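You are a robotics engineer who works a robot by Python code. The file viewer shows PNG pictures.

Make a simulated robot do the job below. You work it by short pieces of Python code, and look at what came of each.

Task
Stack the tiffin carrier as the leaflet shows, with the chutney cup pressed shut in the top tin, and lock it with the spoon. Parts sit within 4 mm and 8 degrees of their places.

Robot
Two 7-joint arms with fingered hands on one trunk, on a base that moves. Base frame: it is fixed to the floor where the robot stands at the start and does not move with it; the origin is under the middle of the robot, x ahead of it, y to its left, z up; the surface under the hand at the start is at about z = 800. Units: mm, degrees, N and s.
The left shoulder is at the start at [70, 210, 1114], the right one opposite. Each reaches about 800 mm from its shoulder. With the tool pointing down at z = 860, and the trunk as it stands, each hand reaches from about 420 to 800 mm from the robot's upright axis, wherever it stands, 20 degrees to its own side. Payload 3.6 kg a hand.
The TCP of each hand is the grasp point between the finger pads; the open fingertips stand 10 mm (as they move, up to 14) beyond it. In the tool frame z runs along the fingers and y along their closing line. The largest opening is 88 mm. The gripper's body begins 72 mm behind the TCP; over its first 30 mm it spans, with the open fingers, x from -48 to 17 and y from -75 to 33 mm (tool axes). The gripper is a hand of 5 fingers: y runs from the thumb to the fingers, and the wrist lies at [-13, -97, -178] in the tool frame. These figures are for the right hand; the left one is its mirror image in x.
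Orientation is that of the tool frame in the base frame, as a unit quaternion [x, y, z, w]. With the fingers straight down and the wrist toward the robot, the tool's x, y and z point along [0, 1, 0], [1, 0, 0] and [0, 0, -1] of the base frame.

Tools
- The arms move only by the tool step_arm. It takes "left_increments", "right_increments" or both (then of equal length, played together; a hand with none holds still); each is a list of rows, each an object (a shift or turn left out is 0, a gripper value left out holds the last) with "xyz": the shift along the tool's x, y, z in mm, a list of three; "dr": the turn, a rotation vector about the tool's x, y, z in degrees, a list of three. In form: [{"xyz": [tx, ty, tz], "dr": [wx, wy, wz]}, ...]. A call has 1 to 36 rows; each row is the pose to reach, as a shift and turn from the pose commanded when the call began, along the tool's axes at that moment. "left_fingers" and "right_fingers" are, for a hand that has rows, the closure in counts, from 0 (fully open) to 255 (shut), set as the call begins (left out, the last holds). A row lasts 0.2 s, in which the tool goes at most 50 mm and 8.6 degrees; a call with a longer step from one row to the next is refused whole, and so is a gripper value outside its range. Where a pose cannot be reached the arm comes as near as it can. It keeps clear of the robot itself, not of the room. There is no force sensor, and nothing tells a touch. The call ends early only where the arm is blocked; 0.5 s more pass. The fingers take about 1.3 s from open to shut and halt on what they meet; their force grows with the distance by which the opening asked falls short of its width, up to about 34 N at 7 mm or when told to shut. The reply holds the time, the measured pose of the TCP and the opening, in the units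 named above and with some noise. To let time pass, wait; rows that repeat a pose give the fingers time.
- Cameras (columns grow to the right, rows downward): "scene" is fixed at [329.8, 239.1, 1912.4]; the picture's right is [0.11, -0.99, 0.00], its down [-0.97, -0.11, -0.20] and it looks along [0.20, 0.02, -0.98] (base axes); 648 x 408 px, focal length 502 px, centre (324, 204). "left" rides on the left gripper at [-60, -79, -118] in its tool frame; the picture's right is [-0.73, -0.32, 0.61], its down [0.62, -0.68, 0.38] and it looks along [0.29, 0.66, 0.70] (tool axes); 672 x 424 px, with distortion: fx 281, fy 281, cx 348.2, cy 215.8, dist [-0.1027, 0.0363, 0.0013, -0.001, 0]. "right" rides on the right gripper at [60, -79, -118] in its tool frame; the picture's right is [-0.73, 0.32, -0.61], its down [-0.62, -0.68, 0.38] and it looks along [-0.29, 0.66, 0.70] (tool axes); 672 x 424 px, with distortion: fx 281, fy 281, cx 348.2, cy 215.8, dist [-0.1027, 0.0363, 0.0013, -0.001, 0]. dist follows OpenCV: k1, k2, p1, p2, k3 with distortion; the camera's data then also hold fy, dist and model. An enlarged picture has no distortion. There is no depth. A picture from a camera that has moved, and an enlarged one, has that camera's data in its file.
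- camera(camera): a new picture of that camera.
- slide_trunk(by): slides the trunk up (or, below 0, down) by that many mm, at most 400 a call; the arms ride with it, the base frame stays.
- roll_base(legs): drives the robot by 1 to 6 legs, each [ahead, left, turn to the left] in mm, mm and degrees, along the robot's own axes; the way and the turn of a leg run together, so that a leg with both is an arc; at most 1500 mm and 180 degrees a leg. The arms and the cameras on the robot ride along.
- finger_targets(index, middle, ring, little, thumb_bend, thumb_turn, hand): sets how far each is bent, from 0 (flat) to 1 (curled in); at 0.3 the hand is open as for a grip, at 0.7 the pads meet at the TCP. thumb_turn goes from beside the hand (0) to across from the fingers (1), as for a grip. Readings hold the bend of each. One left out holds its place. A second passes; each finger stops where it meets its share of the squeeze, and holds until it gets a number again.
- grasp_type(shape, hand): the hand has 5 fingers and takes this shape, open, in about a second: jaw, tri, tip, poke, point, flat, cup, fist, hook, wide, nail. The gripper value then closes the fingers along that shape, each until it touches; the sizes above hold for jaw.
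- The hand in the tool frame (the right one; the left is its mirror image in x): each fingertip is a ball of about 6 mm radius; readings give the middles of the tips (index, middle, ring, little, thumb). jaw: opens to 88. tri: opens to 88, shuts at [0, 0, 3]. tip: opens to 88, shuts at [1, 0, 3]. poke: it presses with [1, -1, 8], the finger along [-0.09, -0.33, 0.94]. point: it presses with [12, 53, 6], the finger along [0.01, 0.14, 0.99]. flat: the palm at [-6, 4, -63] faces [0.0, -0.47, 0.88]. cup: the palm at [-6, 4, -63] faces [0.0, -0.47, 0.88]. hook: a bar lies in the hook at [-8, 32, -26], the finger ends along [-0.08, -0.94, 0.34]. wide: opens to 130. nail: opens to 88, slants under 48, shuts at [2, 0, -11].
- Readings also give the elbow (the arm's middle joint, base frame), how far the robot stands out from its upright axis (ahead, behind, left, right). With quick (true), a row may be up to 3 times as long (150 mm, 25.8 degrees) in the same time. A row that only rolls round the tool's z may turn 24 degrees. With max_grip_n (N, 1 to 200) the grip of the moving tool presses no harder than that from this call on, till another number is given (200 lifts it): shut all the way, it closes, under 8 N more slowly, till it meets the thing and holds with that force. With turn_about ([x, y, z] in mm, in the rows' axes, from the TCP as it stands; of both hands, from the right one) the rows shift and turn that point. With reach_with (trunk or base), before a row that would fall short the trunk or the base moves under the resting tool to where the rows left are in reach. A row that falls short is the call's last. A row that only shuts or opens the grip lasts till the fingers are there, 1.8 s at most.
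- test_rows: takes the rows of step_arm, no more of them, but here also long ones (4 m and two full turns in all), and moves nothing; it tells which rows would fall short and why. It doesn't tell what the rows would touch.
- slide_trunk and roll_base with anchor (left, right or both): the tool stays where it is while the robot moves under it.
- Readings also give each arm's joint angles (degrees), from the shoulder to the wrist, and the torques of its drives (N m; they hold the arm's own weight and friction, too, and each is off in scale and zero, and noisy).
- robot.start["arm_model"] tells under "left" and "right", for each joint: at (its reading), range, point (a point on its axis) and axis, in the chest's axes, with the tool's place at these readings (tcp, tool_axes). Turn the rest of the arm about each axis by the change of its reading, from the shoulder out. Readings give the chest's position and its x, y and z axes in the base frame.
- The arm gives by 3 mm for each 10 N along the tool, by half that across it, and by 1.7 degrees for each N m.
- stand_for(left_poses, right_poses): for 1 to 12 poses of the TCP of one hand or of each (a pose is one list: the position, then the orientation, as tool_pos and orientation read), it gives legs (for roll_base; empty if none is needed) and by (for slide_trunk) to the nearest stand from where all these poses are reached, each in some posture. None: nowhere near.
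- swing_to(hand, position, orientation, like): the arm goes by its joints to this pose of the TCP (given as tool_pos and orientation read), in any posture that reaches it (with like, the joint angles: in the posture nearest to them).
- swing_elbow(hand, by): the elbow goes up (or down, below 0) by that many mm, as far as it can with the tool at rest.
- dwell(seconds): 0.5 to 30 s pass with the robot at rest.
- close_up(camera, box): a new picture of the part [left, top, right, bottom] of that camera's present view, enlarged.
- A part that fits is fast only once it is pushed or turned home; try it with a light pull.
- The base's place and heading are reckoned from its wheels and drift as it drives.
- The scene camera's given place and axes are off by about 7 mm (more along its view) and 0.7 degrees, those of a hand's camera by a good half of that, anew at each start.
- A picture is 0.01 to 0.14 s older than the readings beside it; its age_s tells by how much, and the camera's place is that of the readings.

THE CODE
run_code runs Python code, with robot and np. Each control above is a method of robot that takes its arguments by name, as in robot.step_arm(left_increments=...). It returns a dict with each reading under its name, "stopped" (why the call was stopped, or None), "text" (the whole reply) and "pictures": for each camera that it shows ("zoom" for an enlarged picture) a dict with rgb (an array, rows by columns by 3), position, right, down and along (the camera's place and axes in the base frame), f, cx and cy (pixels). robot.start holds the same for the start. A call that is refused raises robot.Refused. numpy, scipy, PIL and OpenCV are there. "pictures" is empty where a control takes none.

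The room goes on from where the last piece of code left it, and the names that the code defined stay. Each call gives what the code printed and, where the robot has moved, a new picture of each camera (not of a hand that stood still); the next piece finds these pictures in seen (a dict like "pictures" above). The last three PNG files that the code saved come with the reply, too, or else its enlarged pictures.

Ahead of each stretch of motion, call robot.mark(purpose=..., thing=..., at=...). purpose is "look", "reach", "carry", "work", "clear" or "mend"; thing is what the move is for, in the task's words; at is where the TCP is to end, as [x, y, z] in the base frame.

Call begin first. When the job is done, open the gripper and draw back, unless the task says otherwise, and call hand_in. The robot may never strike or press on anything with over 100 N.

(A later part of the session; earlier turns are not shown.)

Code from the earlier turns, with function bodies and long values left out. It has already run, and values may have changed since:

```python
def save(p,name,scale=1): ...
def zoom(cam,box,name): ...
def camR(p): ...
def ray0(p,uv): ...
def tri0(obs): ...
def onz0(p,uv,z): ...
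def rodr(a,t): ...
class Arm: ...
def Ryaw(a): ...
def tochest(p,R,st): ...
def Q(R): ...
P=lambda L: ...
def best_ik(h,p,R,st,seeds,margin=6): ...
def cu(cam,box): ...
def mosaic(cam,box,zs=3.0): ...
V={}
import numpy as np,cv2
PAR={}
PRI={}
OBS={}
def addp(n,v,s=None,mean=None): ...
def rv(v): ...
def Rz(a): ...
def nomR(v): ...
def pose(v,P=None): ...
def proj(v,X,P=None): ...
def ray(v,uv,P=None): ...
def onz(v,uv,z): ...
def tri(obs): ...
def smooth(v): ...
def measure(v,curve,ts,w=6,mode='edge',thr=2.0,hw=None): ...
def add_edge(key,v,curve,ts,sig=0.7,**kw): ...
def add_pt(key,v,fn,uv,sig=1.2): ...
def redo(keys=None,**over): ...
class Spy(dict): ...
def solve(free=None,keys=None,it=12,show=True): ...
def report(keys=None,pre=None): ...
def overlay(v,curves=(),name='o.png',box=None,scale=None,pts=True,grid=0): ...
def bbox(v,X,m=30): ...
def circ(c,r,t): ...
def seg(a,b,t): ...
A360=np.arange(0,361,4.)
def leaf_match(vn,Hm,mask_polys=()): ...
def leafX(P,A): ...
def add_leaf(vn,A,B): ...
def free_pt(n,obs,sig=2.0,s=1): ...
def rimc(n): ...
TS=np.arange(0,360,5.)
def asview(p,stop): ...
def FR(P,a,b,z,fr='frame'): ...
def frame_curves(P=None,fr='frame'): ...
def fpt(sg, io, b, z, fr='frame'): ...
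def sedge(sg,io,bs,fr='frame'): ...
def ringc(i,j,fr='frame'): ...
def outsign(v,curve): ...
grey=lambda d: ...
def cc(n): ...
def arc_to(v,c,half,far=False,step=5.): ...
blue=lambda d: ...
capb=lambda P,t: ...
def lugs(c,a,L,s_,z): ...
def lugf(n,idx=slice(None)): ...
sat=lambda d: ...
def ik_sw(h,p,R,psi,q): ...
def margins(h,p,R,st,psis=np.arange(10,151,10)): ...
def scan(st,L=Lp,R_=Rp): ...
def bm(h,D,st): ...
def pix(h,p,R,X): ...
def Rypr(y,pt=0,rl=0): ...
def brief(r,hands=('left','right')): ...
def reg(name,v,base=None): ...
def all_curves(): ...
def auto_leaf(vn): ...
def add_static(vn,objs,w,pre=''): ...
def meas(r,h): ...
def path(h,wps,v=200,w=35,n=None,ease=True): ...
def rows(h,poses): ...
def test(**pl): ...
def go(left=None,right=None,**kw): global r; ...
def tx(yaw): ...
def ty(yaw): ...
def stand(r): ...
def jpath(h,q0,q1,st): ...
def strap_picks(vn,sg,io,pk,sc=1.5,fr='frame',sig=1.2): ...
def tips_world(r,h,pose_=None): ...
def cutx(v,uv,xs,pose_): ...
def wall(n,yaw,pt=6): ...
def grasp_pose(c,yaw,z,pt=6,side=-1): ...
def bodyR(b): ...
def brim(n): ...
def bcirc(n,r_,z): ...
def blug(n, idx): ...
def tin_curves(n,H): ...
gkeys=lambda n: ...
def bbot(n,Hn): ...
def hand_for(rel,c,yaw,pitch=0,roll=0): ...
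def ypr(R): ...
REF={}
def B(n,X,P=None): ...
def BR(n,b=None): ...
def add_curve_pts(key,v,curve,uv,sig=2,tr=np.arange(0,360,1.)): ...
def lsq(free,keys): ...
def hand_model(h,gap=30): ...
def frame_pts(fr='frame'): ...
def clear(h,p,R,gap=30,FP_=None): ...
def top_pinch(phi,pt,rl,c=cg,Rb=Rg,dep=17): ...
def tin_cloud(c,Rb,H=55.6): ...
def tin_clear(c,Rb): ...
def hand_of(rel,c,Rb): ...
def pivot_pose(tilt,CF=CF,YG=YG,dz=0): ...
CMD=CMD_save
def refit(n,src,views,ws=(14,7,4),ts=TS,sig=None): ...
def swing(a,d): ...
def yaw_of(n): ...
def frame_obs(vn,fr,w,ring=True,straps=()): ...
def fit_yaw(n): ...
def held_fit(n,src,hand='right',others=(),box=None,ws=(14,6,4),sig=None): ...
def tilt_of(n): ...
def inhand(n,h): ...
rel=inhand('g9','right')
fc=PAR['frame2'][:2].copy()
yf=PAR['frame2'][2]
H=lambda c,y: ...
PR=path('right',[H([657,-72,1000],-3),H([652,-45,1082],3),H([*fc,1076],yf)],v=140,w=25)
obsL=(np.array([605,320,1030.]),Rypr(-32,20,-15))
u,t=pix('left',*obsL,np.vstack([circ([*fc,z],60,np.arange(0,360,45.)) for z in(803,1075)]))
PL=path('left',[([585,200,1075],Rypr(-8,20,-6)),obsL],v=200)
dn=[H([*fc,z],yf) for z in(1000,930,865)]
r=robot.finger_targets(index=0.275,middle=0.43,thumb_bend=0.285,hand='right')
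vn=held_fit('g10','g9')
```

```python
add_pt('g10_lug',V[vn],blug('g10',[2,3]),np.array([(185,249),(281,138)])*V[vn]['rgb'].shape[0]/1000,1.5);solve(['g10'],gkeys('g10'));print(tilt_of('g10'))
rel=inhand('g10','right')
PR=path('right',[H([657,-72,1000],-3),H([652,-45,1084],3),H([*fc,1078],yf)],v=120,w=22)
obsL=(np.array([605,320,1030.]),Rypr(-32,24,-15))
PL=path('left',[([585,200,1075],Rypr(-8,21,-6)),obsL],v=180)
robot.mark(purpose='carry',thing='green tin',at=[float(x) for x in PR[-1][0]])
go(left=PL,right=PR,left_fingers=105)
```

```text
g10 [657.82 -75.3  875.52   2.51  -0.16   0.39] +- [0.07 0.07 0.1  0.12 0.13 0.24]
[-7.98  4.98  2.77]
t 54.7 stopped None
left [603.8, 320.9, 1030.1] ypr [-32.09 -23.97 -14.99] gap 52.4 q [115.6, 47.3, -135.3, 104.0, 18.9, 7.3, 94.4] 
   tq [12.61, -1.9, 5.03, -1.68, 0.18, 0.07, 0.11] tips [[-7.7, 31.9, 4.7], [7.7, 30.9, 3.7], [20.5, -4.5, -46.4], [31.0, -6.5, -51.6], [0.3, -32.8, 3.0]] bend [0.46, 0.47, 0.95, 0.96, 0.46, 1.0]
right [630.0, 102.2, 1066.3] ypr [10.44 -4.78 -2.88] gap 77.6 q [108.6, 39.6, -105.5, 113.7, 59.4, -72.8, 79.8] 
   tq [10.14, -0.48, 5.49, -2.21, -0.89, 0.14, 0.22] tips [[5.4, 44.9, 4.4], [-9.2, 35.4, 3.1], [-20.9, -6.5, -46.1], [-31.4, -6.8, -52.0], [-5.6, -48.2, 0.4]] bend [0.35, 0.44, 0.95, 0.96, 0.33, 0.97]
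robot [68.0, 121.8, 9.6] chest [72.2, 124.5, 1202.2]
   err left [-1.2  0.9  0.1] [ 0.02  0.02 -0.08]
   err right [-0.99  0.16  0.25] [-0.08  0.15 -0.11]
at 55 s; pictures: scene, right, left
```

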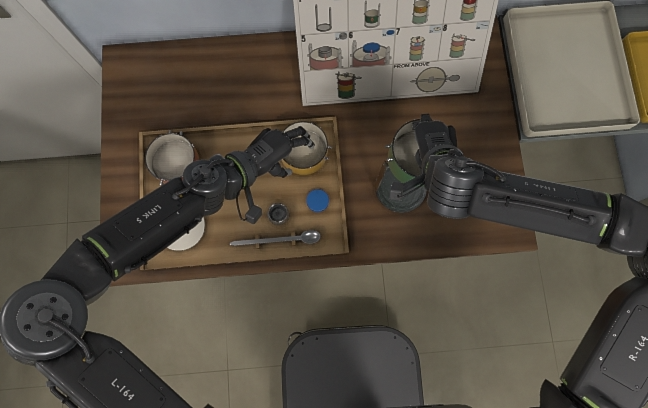

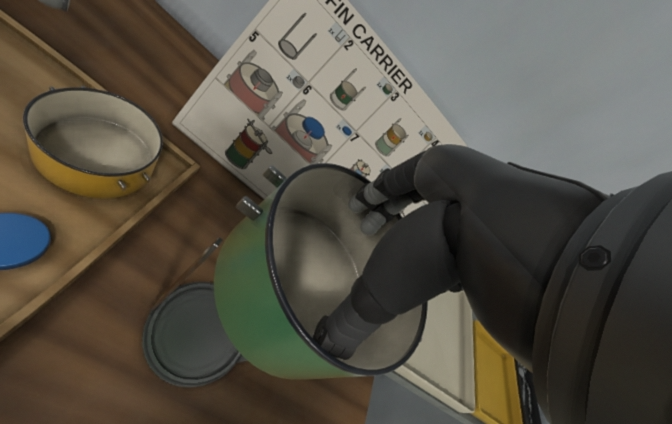

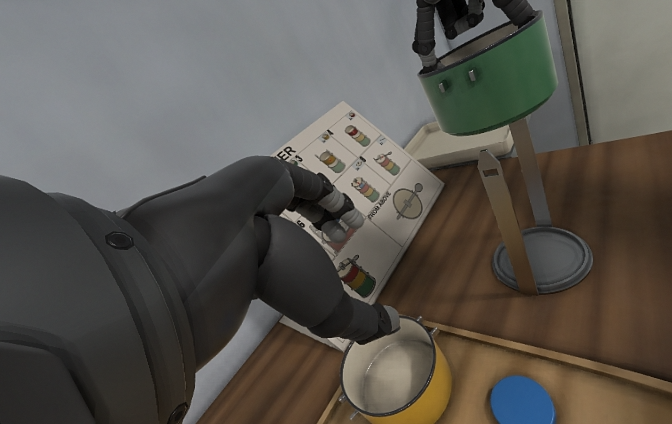

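```python
reg('l11',mosaic('left',[340,0,620,424],3.2));reg('r11',mosaic('right',[0,0,460,400],2.8))
STATIC=lambda:[k for k in OBS if not k.startswith(('g','y','rd','ld','sp','cp')) ]
for w in(10,4):
    add_static('l11',['yellow','cap'],w);add_static('r11',['yellow','cap'],w)
    solve(['n_l11','n_r11'],[k for k in OBS if k.endswith(('l11','r11'))],show=False)
auto_leaf('l11');auto_leaf('r11')
for w in(5,3):
    frame_obs('l11','frame2',w,straps=[(1,1,1,830,965),(1,0,-1,830,965),(-1,0,1,860,960),(-1,1,-1,860,960)])
    add_edge('frame2_ringr11',V['r11'],ringc(0,2,'frame2'),np.arange(70,250,5.),mode='+',w=w,thr=1.0)
    solve(keys=[k for k in OBS if not k.startswith('g')],show=['frame2','dleft','dright','n_l11','n_r11','fd','ring','yellow','cap','capb'])
report([k for k in OBS if 'l11' in k or 'r11' in k])
pC,RC=CMD['right'];refit('g11',(pC+RC@rel[0],RC@rel[1]),['l11','r11'])
C=tin_curves('g11',55.6)+frame_curves(fr='frame2')
overlay(V['l11'],C,'a.png',bbox(V['l11'],C,40),grid=50);overlay(V['r11'],C,'b.png',bbox(V['r11'],C,40),grid=50);print(PAR['g11'][:3],tilt_of('g11'))
```

```text
leaf l11 61
leaf r11 78
dleft [-3.18  0.59 -5.75 -0.06 -0.26 -0.01] +- [0.96 0.79 0.73 0.06 0.06 0.06]
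dright [ 0.35  3.74 -1.03 -0.21 -0.18  0.28] +- [0.91 0.87 0.85 0.06 0.06 0.06]
yellow [685.5  328.57 863.85] +- [0.51 0.51 1.17]
fd [  57.21    2.6     9.68 1001.87    2.95  987.12  982.1   975.06    6.63] +- [0.09 0.07 0.03 1.16 0.06 1.17 1.16 1.16 0.06]
ring [ 51.84  54.   808.56  58.92 802.59] +- [   0.06 1000.      1.17    0.09    1.17]
cap [574.82 284.13 817.84  25.21] +- [0.5  0.52 1.17 0.05]
capb [807.59  25.34] +- [1.17 0.05]
frame2 [629.57  98.32   9.88] +- [0.56 0.56 0.07]
n_l11 [-0.6   0.08  0.77  0.01 -0.02  0.05] +- [0.54 0.55 0.39 0.05 0.05 0.05]
n_r11 [-0.36  0.21  0.31  0.03 -0.01 -0.07] +- [0.42 0.44 0.39 0.06 0.06 0.05]
dleft [-3.31  0.44 -5.85 -0.06 -0.26 -0.01] +- [0.96 0.79 0.73 0.06 0.06 0.06]
dright [ 0.48  3.62 -1.11 -0.21 -0.17  0.28] +- [0.91 0.88 0.85 0.06 0.06 0.06]
yellow [685.58 328.57 864.12] +- [0.51 0.51 1.17]
fd [  57.21    2.6     9.65 1002.12    2.95  987.36  982.34  975.3     6.63] +- [0.09 0.07 0.03 1.17 0.06 1.17 1.16 1.16 0.06]
ring [ 51.83  54.   808.8   58.92 802.84] +- [   0.06 1000.      1.17    0.09    1.18]
cap [574.9  284.14 818.09  25.21] +- [0.5  0.52 1.17 0.05]
capb [807.84  25.34] +- [1.17 0.05]
frame2 [629.64  98.36   9.83] +- [0.56 0.56 0.07]
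n_l11 [-0.6   0.02  0.79  0.02 -0.03  0.05] +- [0.54 0.55 0.39 0.05 0.05 0.05]
n_r11 [-0.4   0.19  0.3   0.04 -0.01 -0.08] +- [0.42 0.44 0.39 0.06 0.06 0.05]
rim_yellow_l11 n58 0.23; cap_l11 n33 0.12; capb_l11 n3 0.11; rim_yellow_r11 n72 0.22; cap_r11 n15 0.17; capb_r11 n15 0.18; leaf_l11 n122 0.14; leaf_r11 n156 0.11; frame2_ringl11 n57 0.53; frame2_sl11111 n25 0.90; frame2_sl1110-1 n23 1.11; frame2_sl11-101 n25 0.23; frame2_sl11-11-1 n25 0.65; frame2_ringr11 n36 0.30
g11_riml11 n56 0.37; g11_rimr11 n52 0.49
g11 [ 628.75  100.02 1079.45    0.61    0.38    0.9 ]
[ 628.75  100.02 1079.45] [10.67  0.27  0.67]
at 55 s; pictures: a.png, b.png
```

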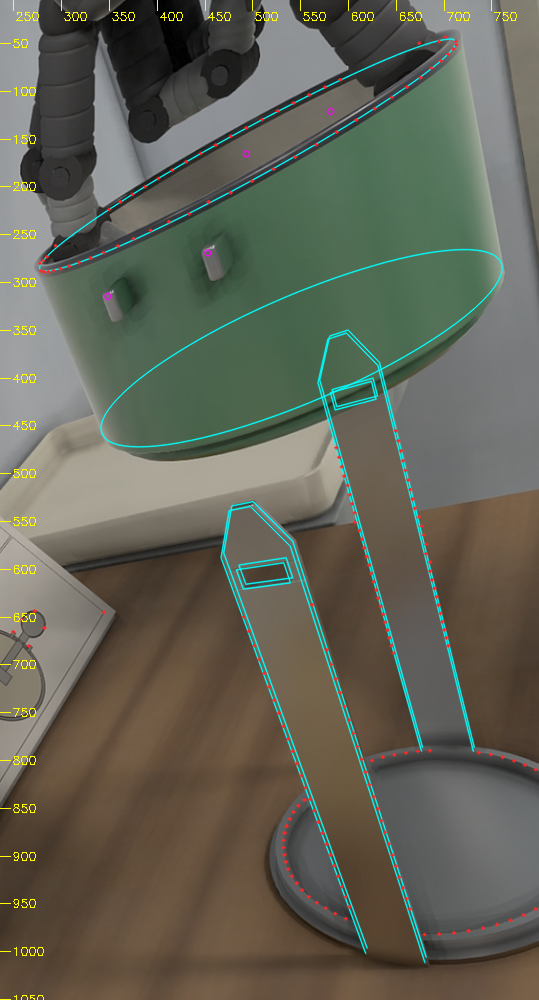

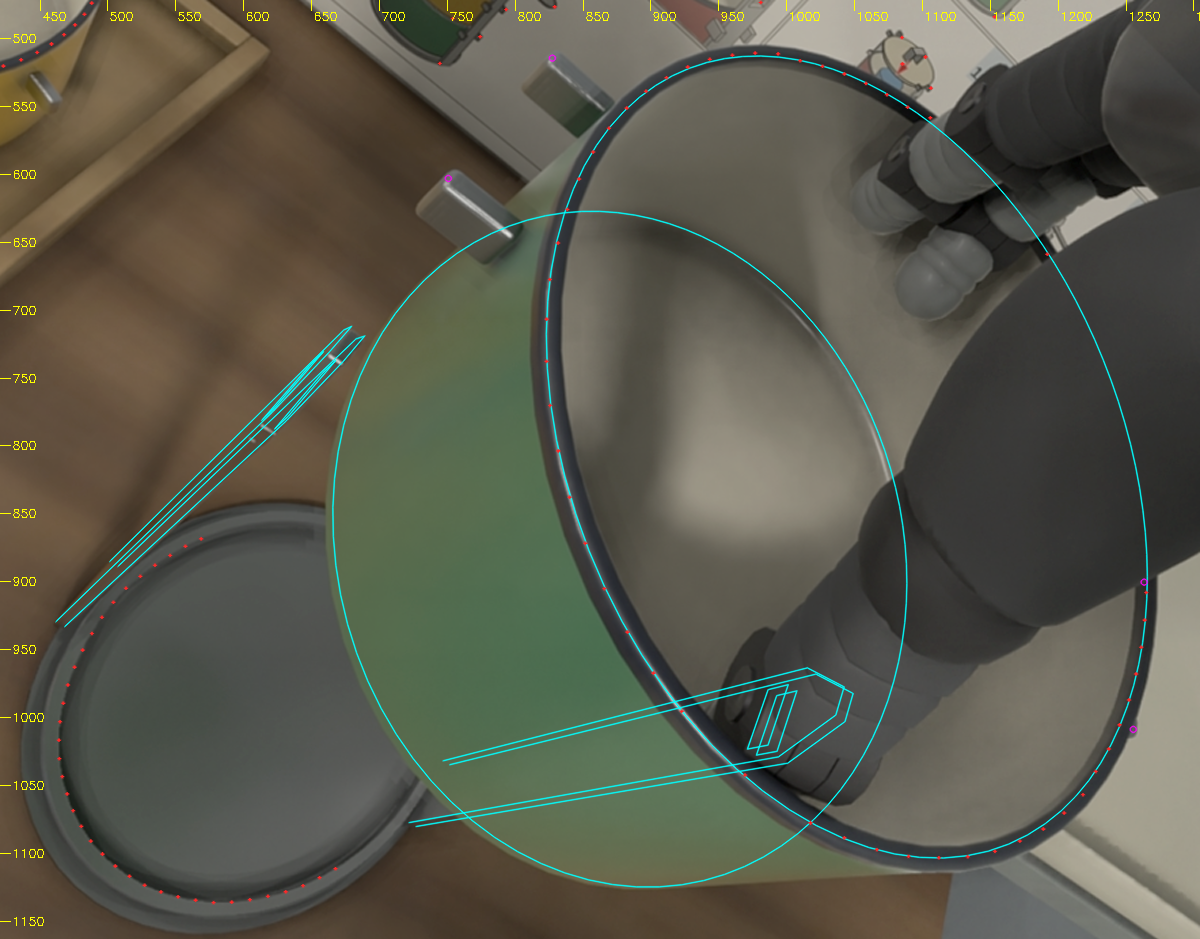

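```python
_ov=overlay;OV={}
def overlay(v,curves=(),name='o.png',box=None,scale=None,**k):
    Hh,W=v['rgb'].shape[:2];b=[0,0,W,Hh] if box is None else [max(0,int(box[0])),max(0,int(box[1])),min(W,int(box[2])),min(Hh,int(box[3]))]
    sc=scale or min(1200/(b[2]-b[0]),1000/(b[3]-b[1]));OV[name]=(v,np.array(b[:2]),sc);return _ov(v,curves,name,b,sc,**k)
def pk(name,uv): v,o,sc=OV[name];return (np.array(uv,float)+.5)/sc-.5+o
for nm,vn in(('a.png','l11'),('b.png','r11')):
    b=bbox(V[vn],C,40);Hh,W=V[vn]['rgb'].shape[:2];b=[max(0,int(b[0])),max(0,int(b[1])),min(W,int(b[2])),min(Hh,int(b[3]))];OV[nm]=(V[vn],np.array(b[:2]),min(1200/(b[2]-b[0]),1000/(b[3]-b[1])))
add_pt('g11_lugl',V['l11'],blug('g11',[2,3]),pk('a.png',[(209,251),(108,294)]),1.2);add_pt('g11_lugr',V['r11'],blug('g11',[2,3]),pk('b.png',[(454,174),(558,56)]),1.5)
solve(['g11'],gkeys('g11'));report(gkeys('g11'));print(tilt_of('g11'))
rel=inhand('g11','right');fc=PAR['frame2'][:2].copy();yf=PAR['frame2'][2];FP=frame_pts('frame2')
PR=[H([*fc,z],yf) for z in(1074,1067,1060,1053,1045,1036,1028,1023)]
robot.mark(purpose='carry',thing='green tin',at=[float(x) for x in H([*fc,865],yf)[0]])
go(right=PR)
V['l12']=asview(mosaic('left',[400,20,600,250],3.2),'l11');reg('r12',mosaic('right',[120,140,440,400],2.5))
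pC,RC=CMD['right'];refit('g12',(pC+RC@rel[0],RC@rel[1]),['l12','r12'])
C=tin_curves('g12',55.6)+frame_curves(fr='frame2')
overlay(V['l12'],C,'a.png');overlay(V['r12'],C,'b.png');print(PAR['g12'][:3],tilt_of('g12'))
```

```text
g11 [ 628.67  100.04 1079.5     0.64    0.37    0.82] +- [0.05 0.05 0.04 0.05 0.06 0.16]
g11_riml11 n56 0.44; g11_rimr11 n52 0.46; g11_lugl n4 1.58; g11_lugr n4 3.38
[10.59  0.25  0.69]
t 56.7 stopped None
right [631.1, 99.9, 1009.9] ypr [ 9.82 -5.17 -3.29] gap 77.6 q [106.2, 38.1, -113.1, 114.1, 51.7, -68.5, 86.8] 
   tq [11.04, -1.28, 4.95, -1.48, -0.73, -0.02, 0.27] tips [[5.4, 44.9, 4.4], [-9.2, 35.4, 3.1], [-20.9, -6.5, -46.1], [-31.4, -6.8, -52.0], [-5.6, -48.2, 0.4]] bend [0.35, 0.44, 0.95, 0.96, 0.33, 0.97]
robot [68.0, 121.8, 9.6] chest [73.3, 124.0, 1200.0]
   err right [-0.97 -0.27  0.35] [ 0.22  0.06 -0.01]
g12_riml12 n49 0.96; g12_rimr12 n38 1.98
g12 [ 630.2    97.07 1023.37   -0.06    0.73  -14.57]
[ 630.2    97.07 1023.37] [-4.73  0.73 -0.03]
at 57 s; pictures: scene, right, a.png, b.png
```

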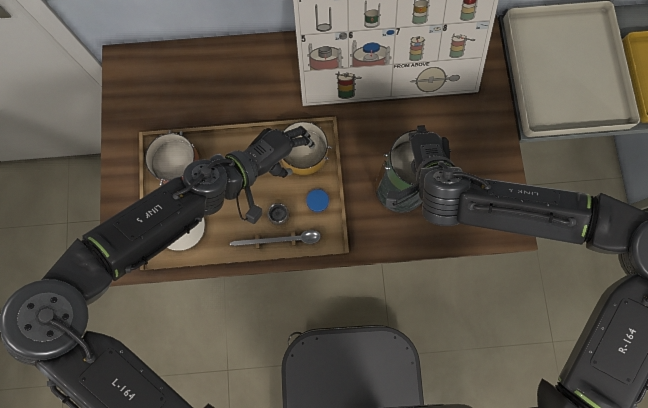

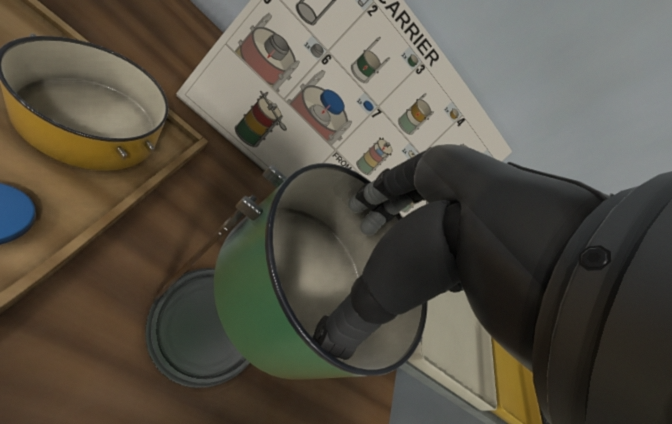

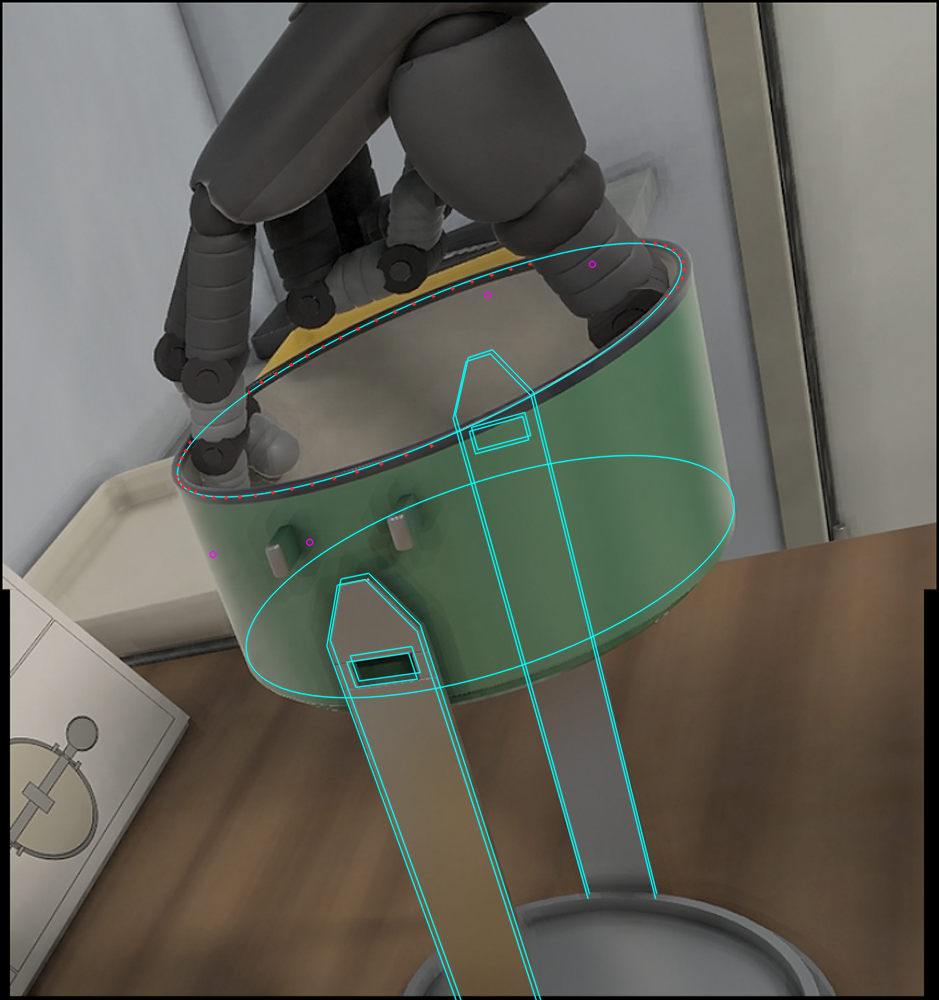

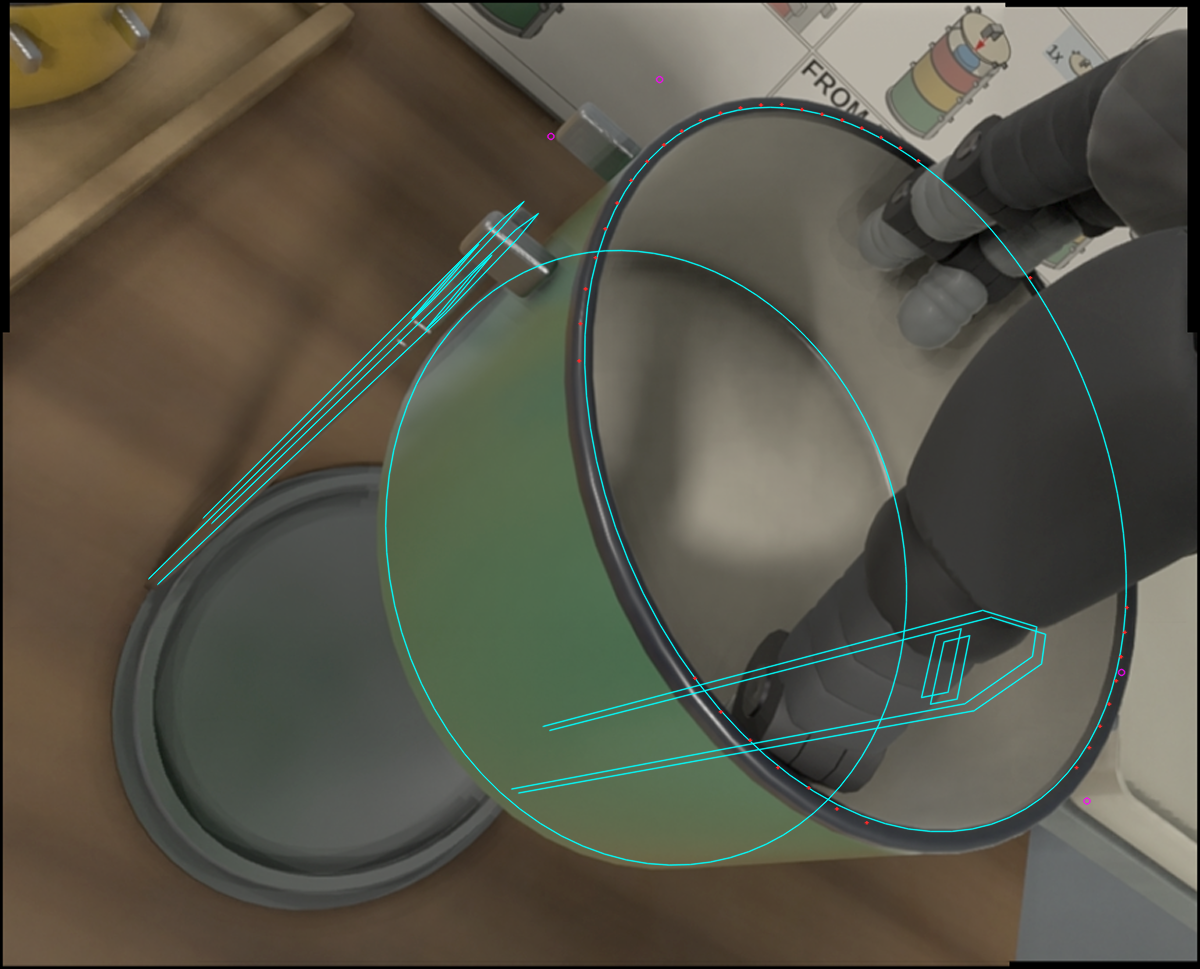

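```python
def drop(pre):
    for k in [k for k in OBS if k.startswith(pre)]:OBS.pop(k)
def refit(n,src,views,ws=(14,7,4),ts=TS,sig=None,free=()):
    drop(n+'_');REF[n]=BR(src).copy() if isinstance(src,str) else src[1].copy();c=PAR[src][:3] if isinstance(src,str) else src[0]
    addp(n,[*c,0,0,0],sig or [8,8,8,5,5,.3])
    for w in ws:
        for vn in views: add_edge(n+'_rim'+vn,V[vn],brim(n),ts,mode='dark',hw=1.3,w=w,thr=2.5)
        solve([n,*free],gkeys(n)+[k for k in OBS if any(k.endswith(f[2:]) for f in free) and not k.startswith(n+'_')],show=False)
    report(gkeys(n));print(n,PAR[n][:3],tilt_of(n))
def with_lugs(n,picks,free=()):
    for i,(nm,idx,uv) in enumerate(picks): add_pt('%s_lug%d'%(n,i),OV[nm][0],blug(n,idx),pk(nm,uv),1.5)
    PRI[n][1][5]=5
    for _ in range(2):
        solve([n,*free],gkeys(n)+[k for k in OBS if any(k.endswith(f[2:]) for f in free) and not k.startswith(n+'_')],show=False);redo(gkeys(n))
    report(gkeys(n));print(n,PAR[n][:3],tilt_of(n),[(f,PAR[f]) for f in free])
pl=[('a.png',[2,3],[(398,516),(273,545)]),('b.png',[2,3],[(493,214),(588,104)])]
V['l12']['noise']='n_l12';addp('n_l12',PAR['n_l11'],[.7,.7,.7,.1,.1,.1])
auto_leaf('l12');auto_leaf('r12');solve(['n_l12','n_r12'],['leaf_l12','leaf_r12'])
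refit('g12',(pC+RC@rel[0],RC@rel[1]),['l12','r12'],free=['n_l12','n_r12'])
with_lugs('g12',pl,free=['n_l12','n_r12'])
C=tin_curves('g12',55.6)+frame_curves(fr='frame2')+[ringc(0,2,'frame2')(PAR,A360)]
overlay(V['l12'],C,'a.png');overlay(V['r12'],C,'b.png');print(PAR['frame2'])
```

```text
leaf l12 few 6
leaf r12 10
Traceback (most recent call last):
  File "code68", line 19, in <module>
    auto_leaf('l12');auto_leaf('r12');solve(['n_l12','n_r12'],['leaf_l12','leaf_r12'])
                                      ~~~~~^^^^^^^^^^^^^^^^^^^^^^^^^^^^^^^^^^^^^^^^^^^
KeyError: 'leaf_l12'
at 57 s; pictures: none, as the robot has not moved
```

```python
def view(name,cam,box,zs,leaf=True,static=(),like=None):
    drop_keys=[k for k in OBS if k.endswith(name)]
    for k in drop_keys:OBS.pop(k)
    v=reg(name,mosaic(cam,box,zs))
    if like: PAR['n_'+name][:]=PAR['n_'+like]
    for w in(10,4):
        add_static(name,static,w)
        if leaf: auto_leaf(name)
        ks=[k for k in OBS if k.endswith(name)]
        if ks: solve(['n_'+name],ks,show=False)
    print(name,PAR['n_'+name]);report([k for k in OBS if k.endswith(name)]);return v
old=dict(OV)
view('l12w','left',[340,20,620,424],3.2,static=['yellow','cap']);view('r12w','right',[0,0,440,400],2.6,static=['yellow'])
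for a,b in(('l12','l12w'),('r12','r12w')):
    for k in('position','right','down','along','noise'):V[a][k]=V[b][k]
    V[a].pop('_R',None)
refit('g12',(pC+RC@rel[0],RC@rel[1]),['l12w','r12w'],free=['n_l12w','n_r12w'])
with_lugs('g12',pl,free=['n_l12w','n_r12w'])
addp('frame3',PAR['frame2'],[5,5,3])
for w in(6,3):
    frame_obs('l12w','frame3',w,straps=[(1,1,1,830,940),(1,0,-1,830,940),(-1,0,1,840,900),(-1,1,-1,840,900)])
    add_edge('frame3_ringr12w',V['r12w'],ringc(0,2,'frame3'),np.arange(80,240,5.),mode='+',w=w,thr=1.0);solve(['frame3'],gkeys('frame3'))
C=tin_curves('g12',55.6)+frame_curves(fr='frame3')+[ringc(0,2,'frame3')(PAR,A360)]
overlay(V['l12'],C,'a.png');overlay(V['r12'],C,'b.png');print(PAR['frame2'])
```

```text
leaf l12w 61
leaf l12w 63
l12w [-0.4   0.14  0.6  -0.02 -0.02  0.04]
rim_yellow_l12w n58 0.24; cap_l12w n33 0.04; capb_l12w n3 0.24; leaf_l12w n126 0.07
leaf r12w 86
leaf r12w 90
r12w [ 0.81  0.25 -0.49  0.05 -0.04 -0.02]
rim_yellow_r12w n68 0.24; leaf_r12w n180 0.06
g12_riml12w n59 0.61; g12_rimr12w n52 0.36
g12 [ 629.73   97.57 1023.27] [ 9.83 -0.16  0.15]
g12_riml12w n57 0.60; g12_rimr12w n52 0.42; g12_lug0 n4 3.89; g12_lug1 n4 1.72
g12 [ 629.68   97.54 1023.3 ] [ 9.69 -0.18  0.19] [('n_l12w', array([-0.33,  0.19,  0.69, -0.03,  0.  ,  0.03])), ('n_r12w', array([ 0.57,  0.44, -0.8 ,  0.06, -0.1 , -0.05]))]
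frame3 [629.67  98.5    9.94] +- [0.03 0.05 0.03]
frame3 [629.67  98.5    9.94] +- [0.03 0.05 0.03]
[629.64  98.36   9.83]
at 57 s; pictures: a.png, b.png
```

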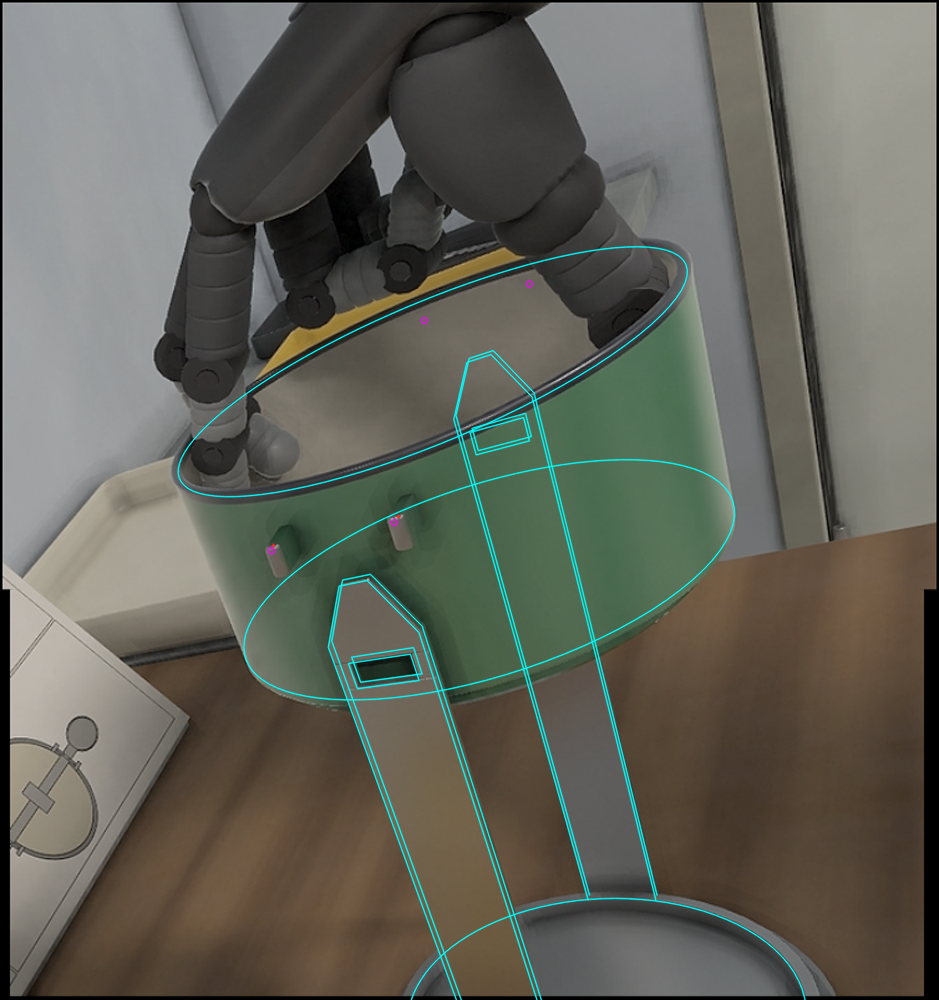

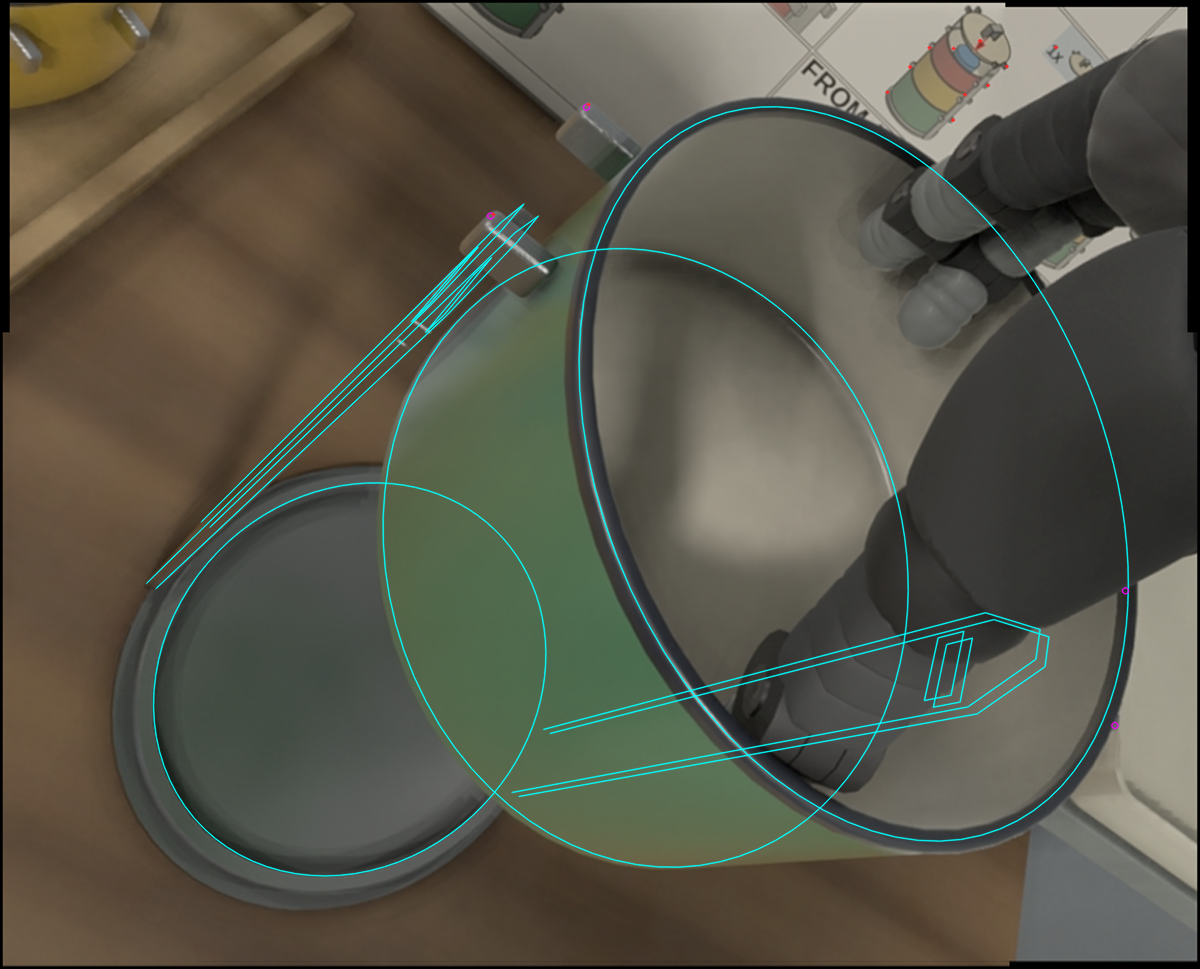

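```python
rel=inhand('g12','right')
zs=[1018,1010,1002,993,983,970,954,936,918,902,889,880,874,870,867.5,866.3]
PR=[H([*fc,z],yf) for z in zs];print([clear('right',*p,gap=75)[0] for p in PR])
robot.mark(purpose='carry',thing='green tin',at=[float(x) for x in PR[-1][0]])
go(right=PR)
view('l13','left',[340,90,620,424],3.2,static=['yellow','cap'],like='l12w');view('r13','right',[100,0,460,400],2.6,static=[])
pC,RC=CMD['right'];refit('g13',(pC+RC@rel[0],RC@rel[1]),['l13','r13'],free=['n_l13','n_r13'])
C=tin_curves('g13',55.6)+frame_curves(fr='frame2')+[ringc(3,4,'frame2')(PAR,A360)]
overlay(V['l13'],C,'a.png',bbox(V['l13'],C,40));overlay(V['r13'],C,'b.png')
```

```text
[40, 34, 29, 25, 23, 21, 15, 14, 14, 14, 14, 14, 14, 14, 14, 14]
t 60.1 stopped None
right [630.7, 101.6, 854.1] ypr [ 9.82 -5.17 -3.29] gap 77.6 q [87.5, 32.7, -119.7, 104.3, 30.2, -61.5, 98.7] 
   tq [10.31, 0.95, 4.76, -0.98, -0.6, -0.19, 0.23] tips [[5.4, 44.9, 4.4], [-9.2, 35.4, 3.1], [-20.9, -6.5, -46.1], [-31.4, -6.8, -52.0], [-5.6, -48.2, 0.4]] bend [0.35, 0.44, 0.95, 0.96, 0.33, 0.97]
robot [68.0, 121.8, 9.6] chest [73.2, 123.4, 1198.4]
   err right [-1.29  0.66  1.57] [ 0.44 -0.08 -0.16]
leaf l13 62
leaf l13 63
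l13 [-0.53 -0.13 -0.    0.01  0.01  0.04]
rim_yellow_l13 n58 0.22; cap_l13 n33 0.02; capb_l13 n3 0.06; leaf_l13 n126 0.07
leaf r13 32
leaf r13 34
r13 [-0.78  0.09  0.23  0.03  0.01  0.01]
leaf_r13 n68 0.08
g13_riml13 n41 0.31; g13_rimr13 n55 0.27
g13 [630.25  98.45 867.13] [ 9.83  0.07 -0.23]
at 60 s; pictures: scene, right, a.png, b.png
```

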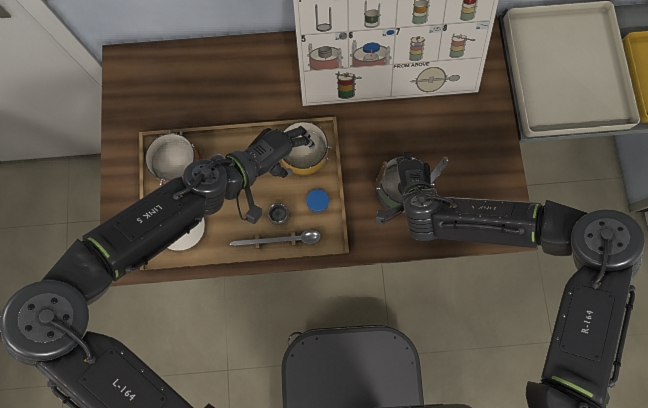

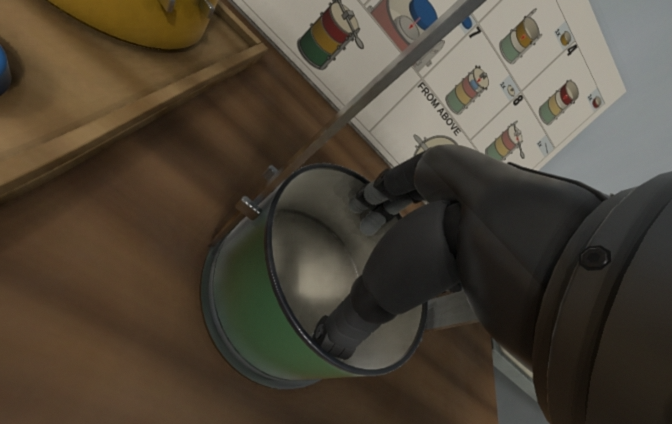

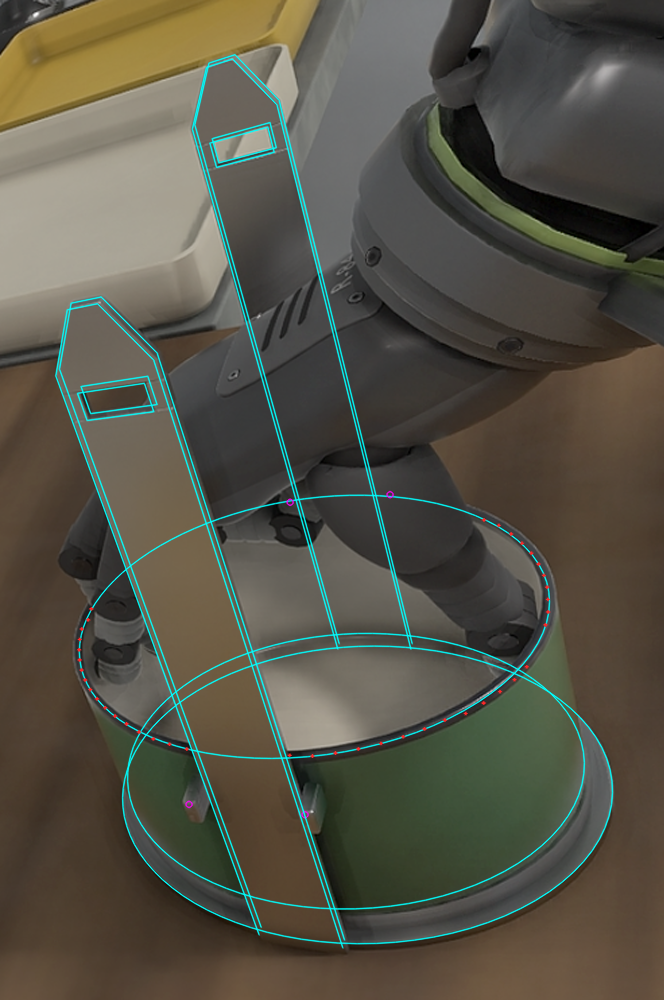

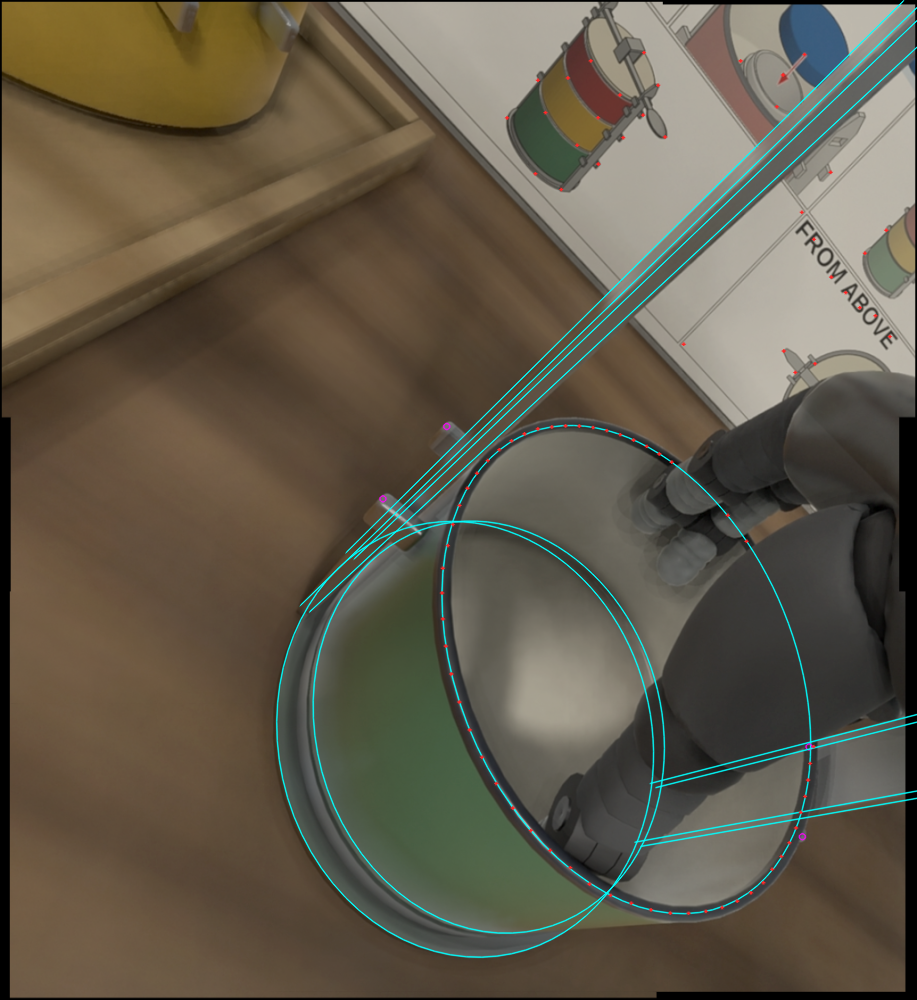

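```python
print('rel',rel[0],rel[1].round(3))
go(right=[(pC+[-0.3,0,-1.6],RC)])
robot.mark(purpose='clear',thing='green tin',at=[680,-110,1030])
go(right=[CMD['right']],right_fingers=115)
obsR=(np.array([680,-110,1030.]),Rypr(50,22,15))
PR=path('right',[(CMD['right'][0]+[-2,2,120],Rypr(10,5,0)),([630,80,1040],Rypr(14,7,1)),obsR],v=170)
def in_pose(c,yaw,h,pt=5,dep=13.5,dx=0):
    R=Rypr(yaw,pt);return np.array(c,float)-R@[dx,-1.5,-dep],R
yy=PAR['a_yellow'][0]+90;cy_=PAR['yellow'].copy();pin=in_pose(cy_,yy,'left');print(pin[0],yy)
PL=path('left',[(pin[0]+[-3,0,60],pin[1]),pin],v=120)
print([clear('right',*p,gap=50)[0] for p in PR],len(PR),len(PL))
test(right=PR,left=PL+[PL[-1]]*(len(PR)-len(PL))) if len(PR)>=len(PL) else test(right=PR+[PR[-1]]*(len(PL)-len(PR)),left=PL)
```

```text
rel [ -3.03  -1.55 -13.79] [[ 0.    1.   -0.07]
 [ 1.    0.    0.09]
 [ 0.09 -0.07 -0.99]]
t 60.5 stopped None
right [630.6, 101.7, 853.8] ypr [ 9.83 -5.49 -3.32] gap 77.6 q [87.3, 32.7, -119.7, 104.2, 30.0, -61.5, 98.8] 
   tq [9.08, -0.77, 3.99, -0.76, -0.34, -0.14, 0.22] tips [[5.4, 44.9, 4.4], [-9.2, 35.4, 3.1], [-20.9, -6.5, -46.1], [-31.4, -6.8, -52.0], [-5.6, -48.2, 0.4]] bend [0.35, 0.44, 0.95, 0.96, 0.33, 0.97]
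robot [68.0, 121.8, 9.6] chest [72.8, 123.4, 1198.4]
   err right [-1.09  0.76  2.87] [ 0.47 -0.41 -0.15]
t 61.3 stopped None
right [631.4, 101.1, 851.1] ypr [ 9.82 -5.24 -3.38] gap 48.1 q [87.0, 32.5, -119.7, 104.0, 29.9, -61.5, 98.8] 
   tq [10.66, 0.18, 4.79, -0.36, -0.61, -0.19, 0.17] tips [[7.4, 29.7, 3.4], [-8.8, 28.9, 3.1], [-20.9, -6.5, -46.1], [-31.4, -6.8, -52.0], [-0.2, -31.0, 3.0]] bend [0.48, 0.49, 0.95, 0.96, 0.48, 1.0]
robot [68.0, 121.8, 9.6] chest [73.0, 123.4, 1198.4]
   err right [-0.29  0.16  0.17] [ 0.37 -0.17 -0.16]
[688.22 328.17 850.8 ] -8.639129812089934
[14, 14, 13, 19, 25, 40, 32, 29, 41, 56, 77, 101, 120, 131] 14 10
every row is in reach
left fingertips at the last pose, as now bent (base frame): [[719.0, 315.0, 850.0], [720.0, 331.0, 851.0], [682.0, 350.0, 896.0], [681.0, 360.0, 902.0], [656.0, 333.0, 845.0]]
right fingertips at the last pose, as now bent (base frame): [[691.0, -85.0, 1041.0], [702.0, -94.0, 1037.0], [690.0, -147.0, 1064.0], [697.0, -156.0, 1067.0], [661.0, -131.0, 1016.0]]
at 61 s; pictures: scene, right
```

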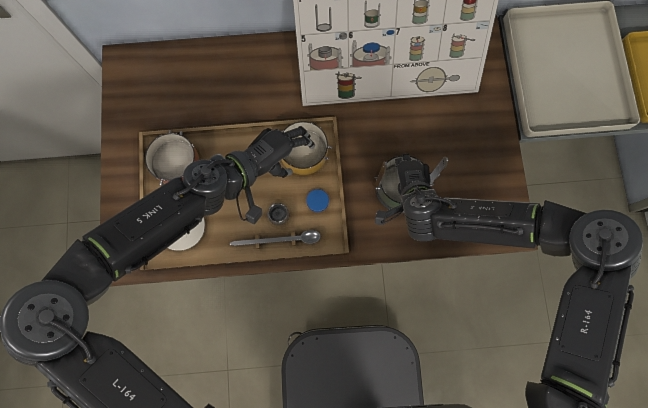

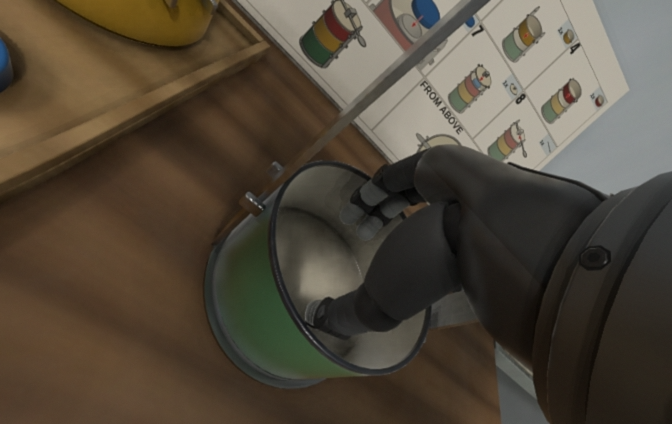

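```python
pin=in_pose(cy_,yy,'left',dx=2)
PL=path('left',[(pin[0]+[-3,0,60],pin[1]),pin],v=120,n=14)
robot.mark(purpose='reach',thing='yellow tin',at=[float(x) for x in pin[0]])
go(left=PL,right=PR,left_fingers=115)
view('r14','right',[40,20,440,320],3.5,static=['red','cap','yellow'],like='r2');view('l14','left',[240,100,560,400],2.5,static=['yellow'],leaf=False)
refit('g14',([*fc,867],Rz(yf)),['r14'],sig=[3,3,3,1,1,.3])
C=tin_curves('g14',55.6)+frame_curves(fr='frame2')
overlay(V['r14'],C,'a.png',bbox(V['r14'],C,40));overlay(V['l14'],[rimc('yellow')(PAR,A360)]+list(lugf('yellow')(PAR)),'b.png')
```

```text
t 65.6 stopped None
left [688.3, 325.5, 849.8] ypr [-8.69 -5.03  0.06] gap 47.2 q [93.8, 20.3, -133.8, 76.4, 46.5, -23.1, 81.1] 
   tq [16.92, 0.96, 3.68, -1.82, -0.2, 0.08, 0.09] tips [[-8.6, 29.6, 4.4], [7.7, 30.1, 4.0], [20.9, -6.2, -46.4], [30.1, -7.1, -52.1], [-0.2, -29.6, 2.4]] bend [0.48, 0.48, 0.95, 0.96, 0.49, 1.0]
right [678.9, -110.0, 1030.5] ypr [ 49.77 -21.87  15.17] gap 47.3 q [89.9, 72.4, -98.8, 82.2, 148.6, -46.1, -56.7] 
   tq [8.02, 0.07, 5.51, -0.62, 0.35, 0.15, 0.23] tips [[7.4, 29.7, 3.4], [-7.4, 30.5, 2.6], [-20.9, -6.5, -46.1], [-31.0, -6.6, -51.1], [0.2, -30.4, 3.8]] bend [0.49, 0.48, 0.95, 0.96, 0.49, 1.0]
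robot [68.0, 121.8, 9.6] chest [73.9, 121.8, 1200.9]
   err left [ 0.38 -0.69 -1.  ] [ 0.05 -0.04 -0.04]
   err right [-1.1  0.   0.5] [ 0.    0.2  -0.16]
leaf r14 77
leaf r14 74
r14 [ 0.5  -0.63 -1.28 -0.03 -0.08  0.05]
rim_red_r14 n12 0.27; cap_r14 n33 0.20; capb_r14 n27 0.21; rim_yellow_r14 n33 0.34; leaf_r14 n148 0.08
l14 [0.02 0.43 0.29 0.05 0.02 0.01]
rim_yellow_l14 n54 0.34
g14_rimr14 n61 0.75
g14 [629.43  98.79 866.5 ] [ 9.83 -0.63  0.11]
at 66 s; pictures: scene, right, left, a.png, b.png
```

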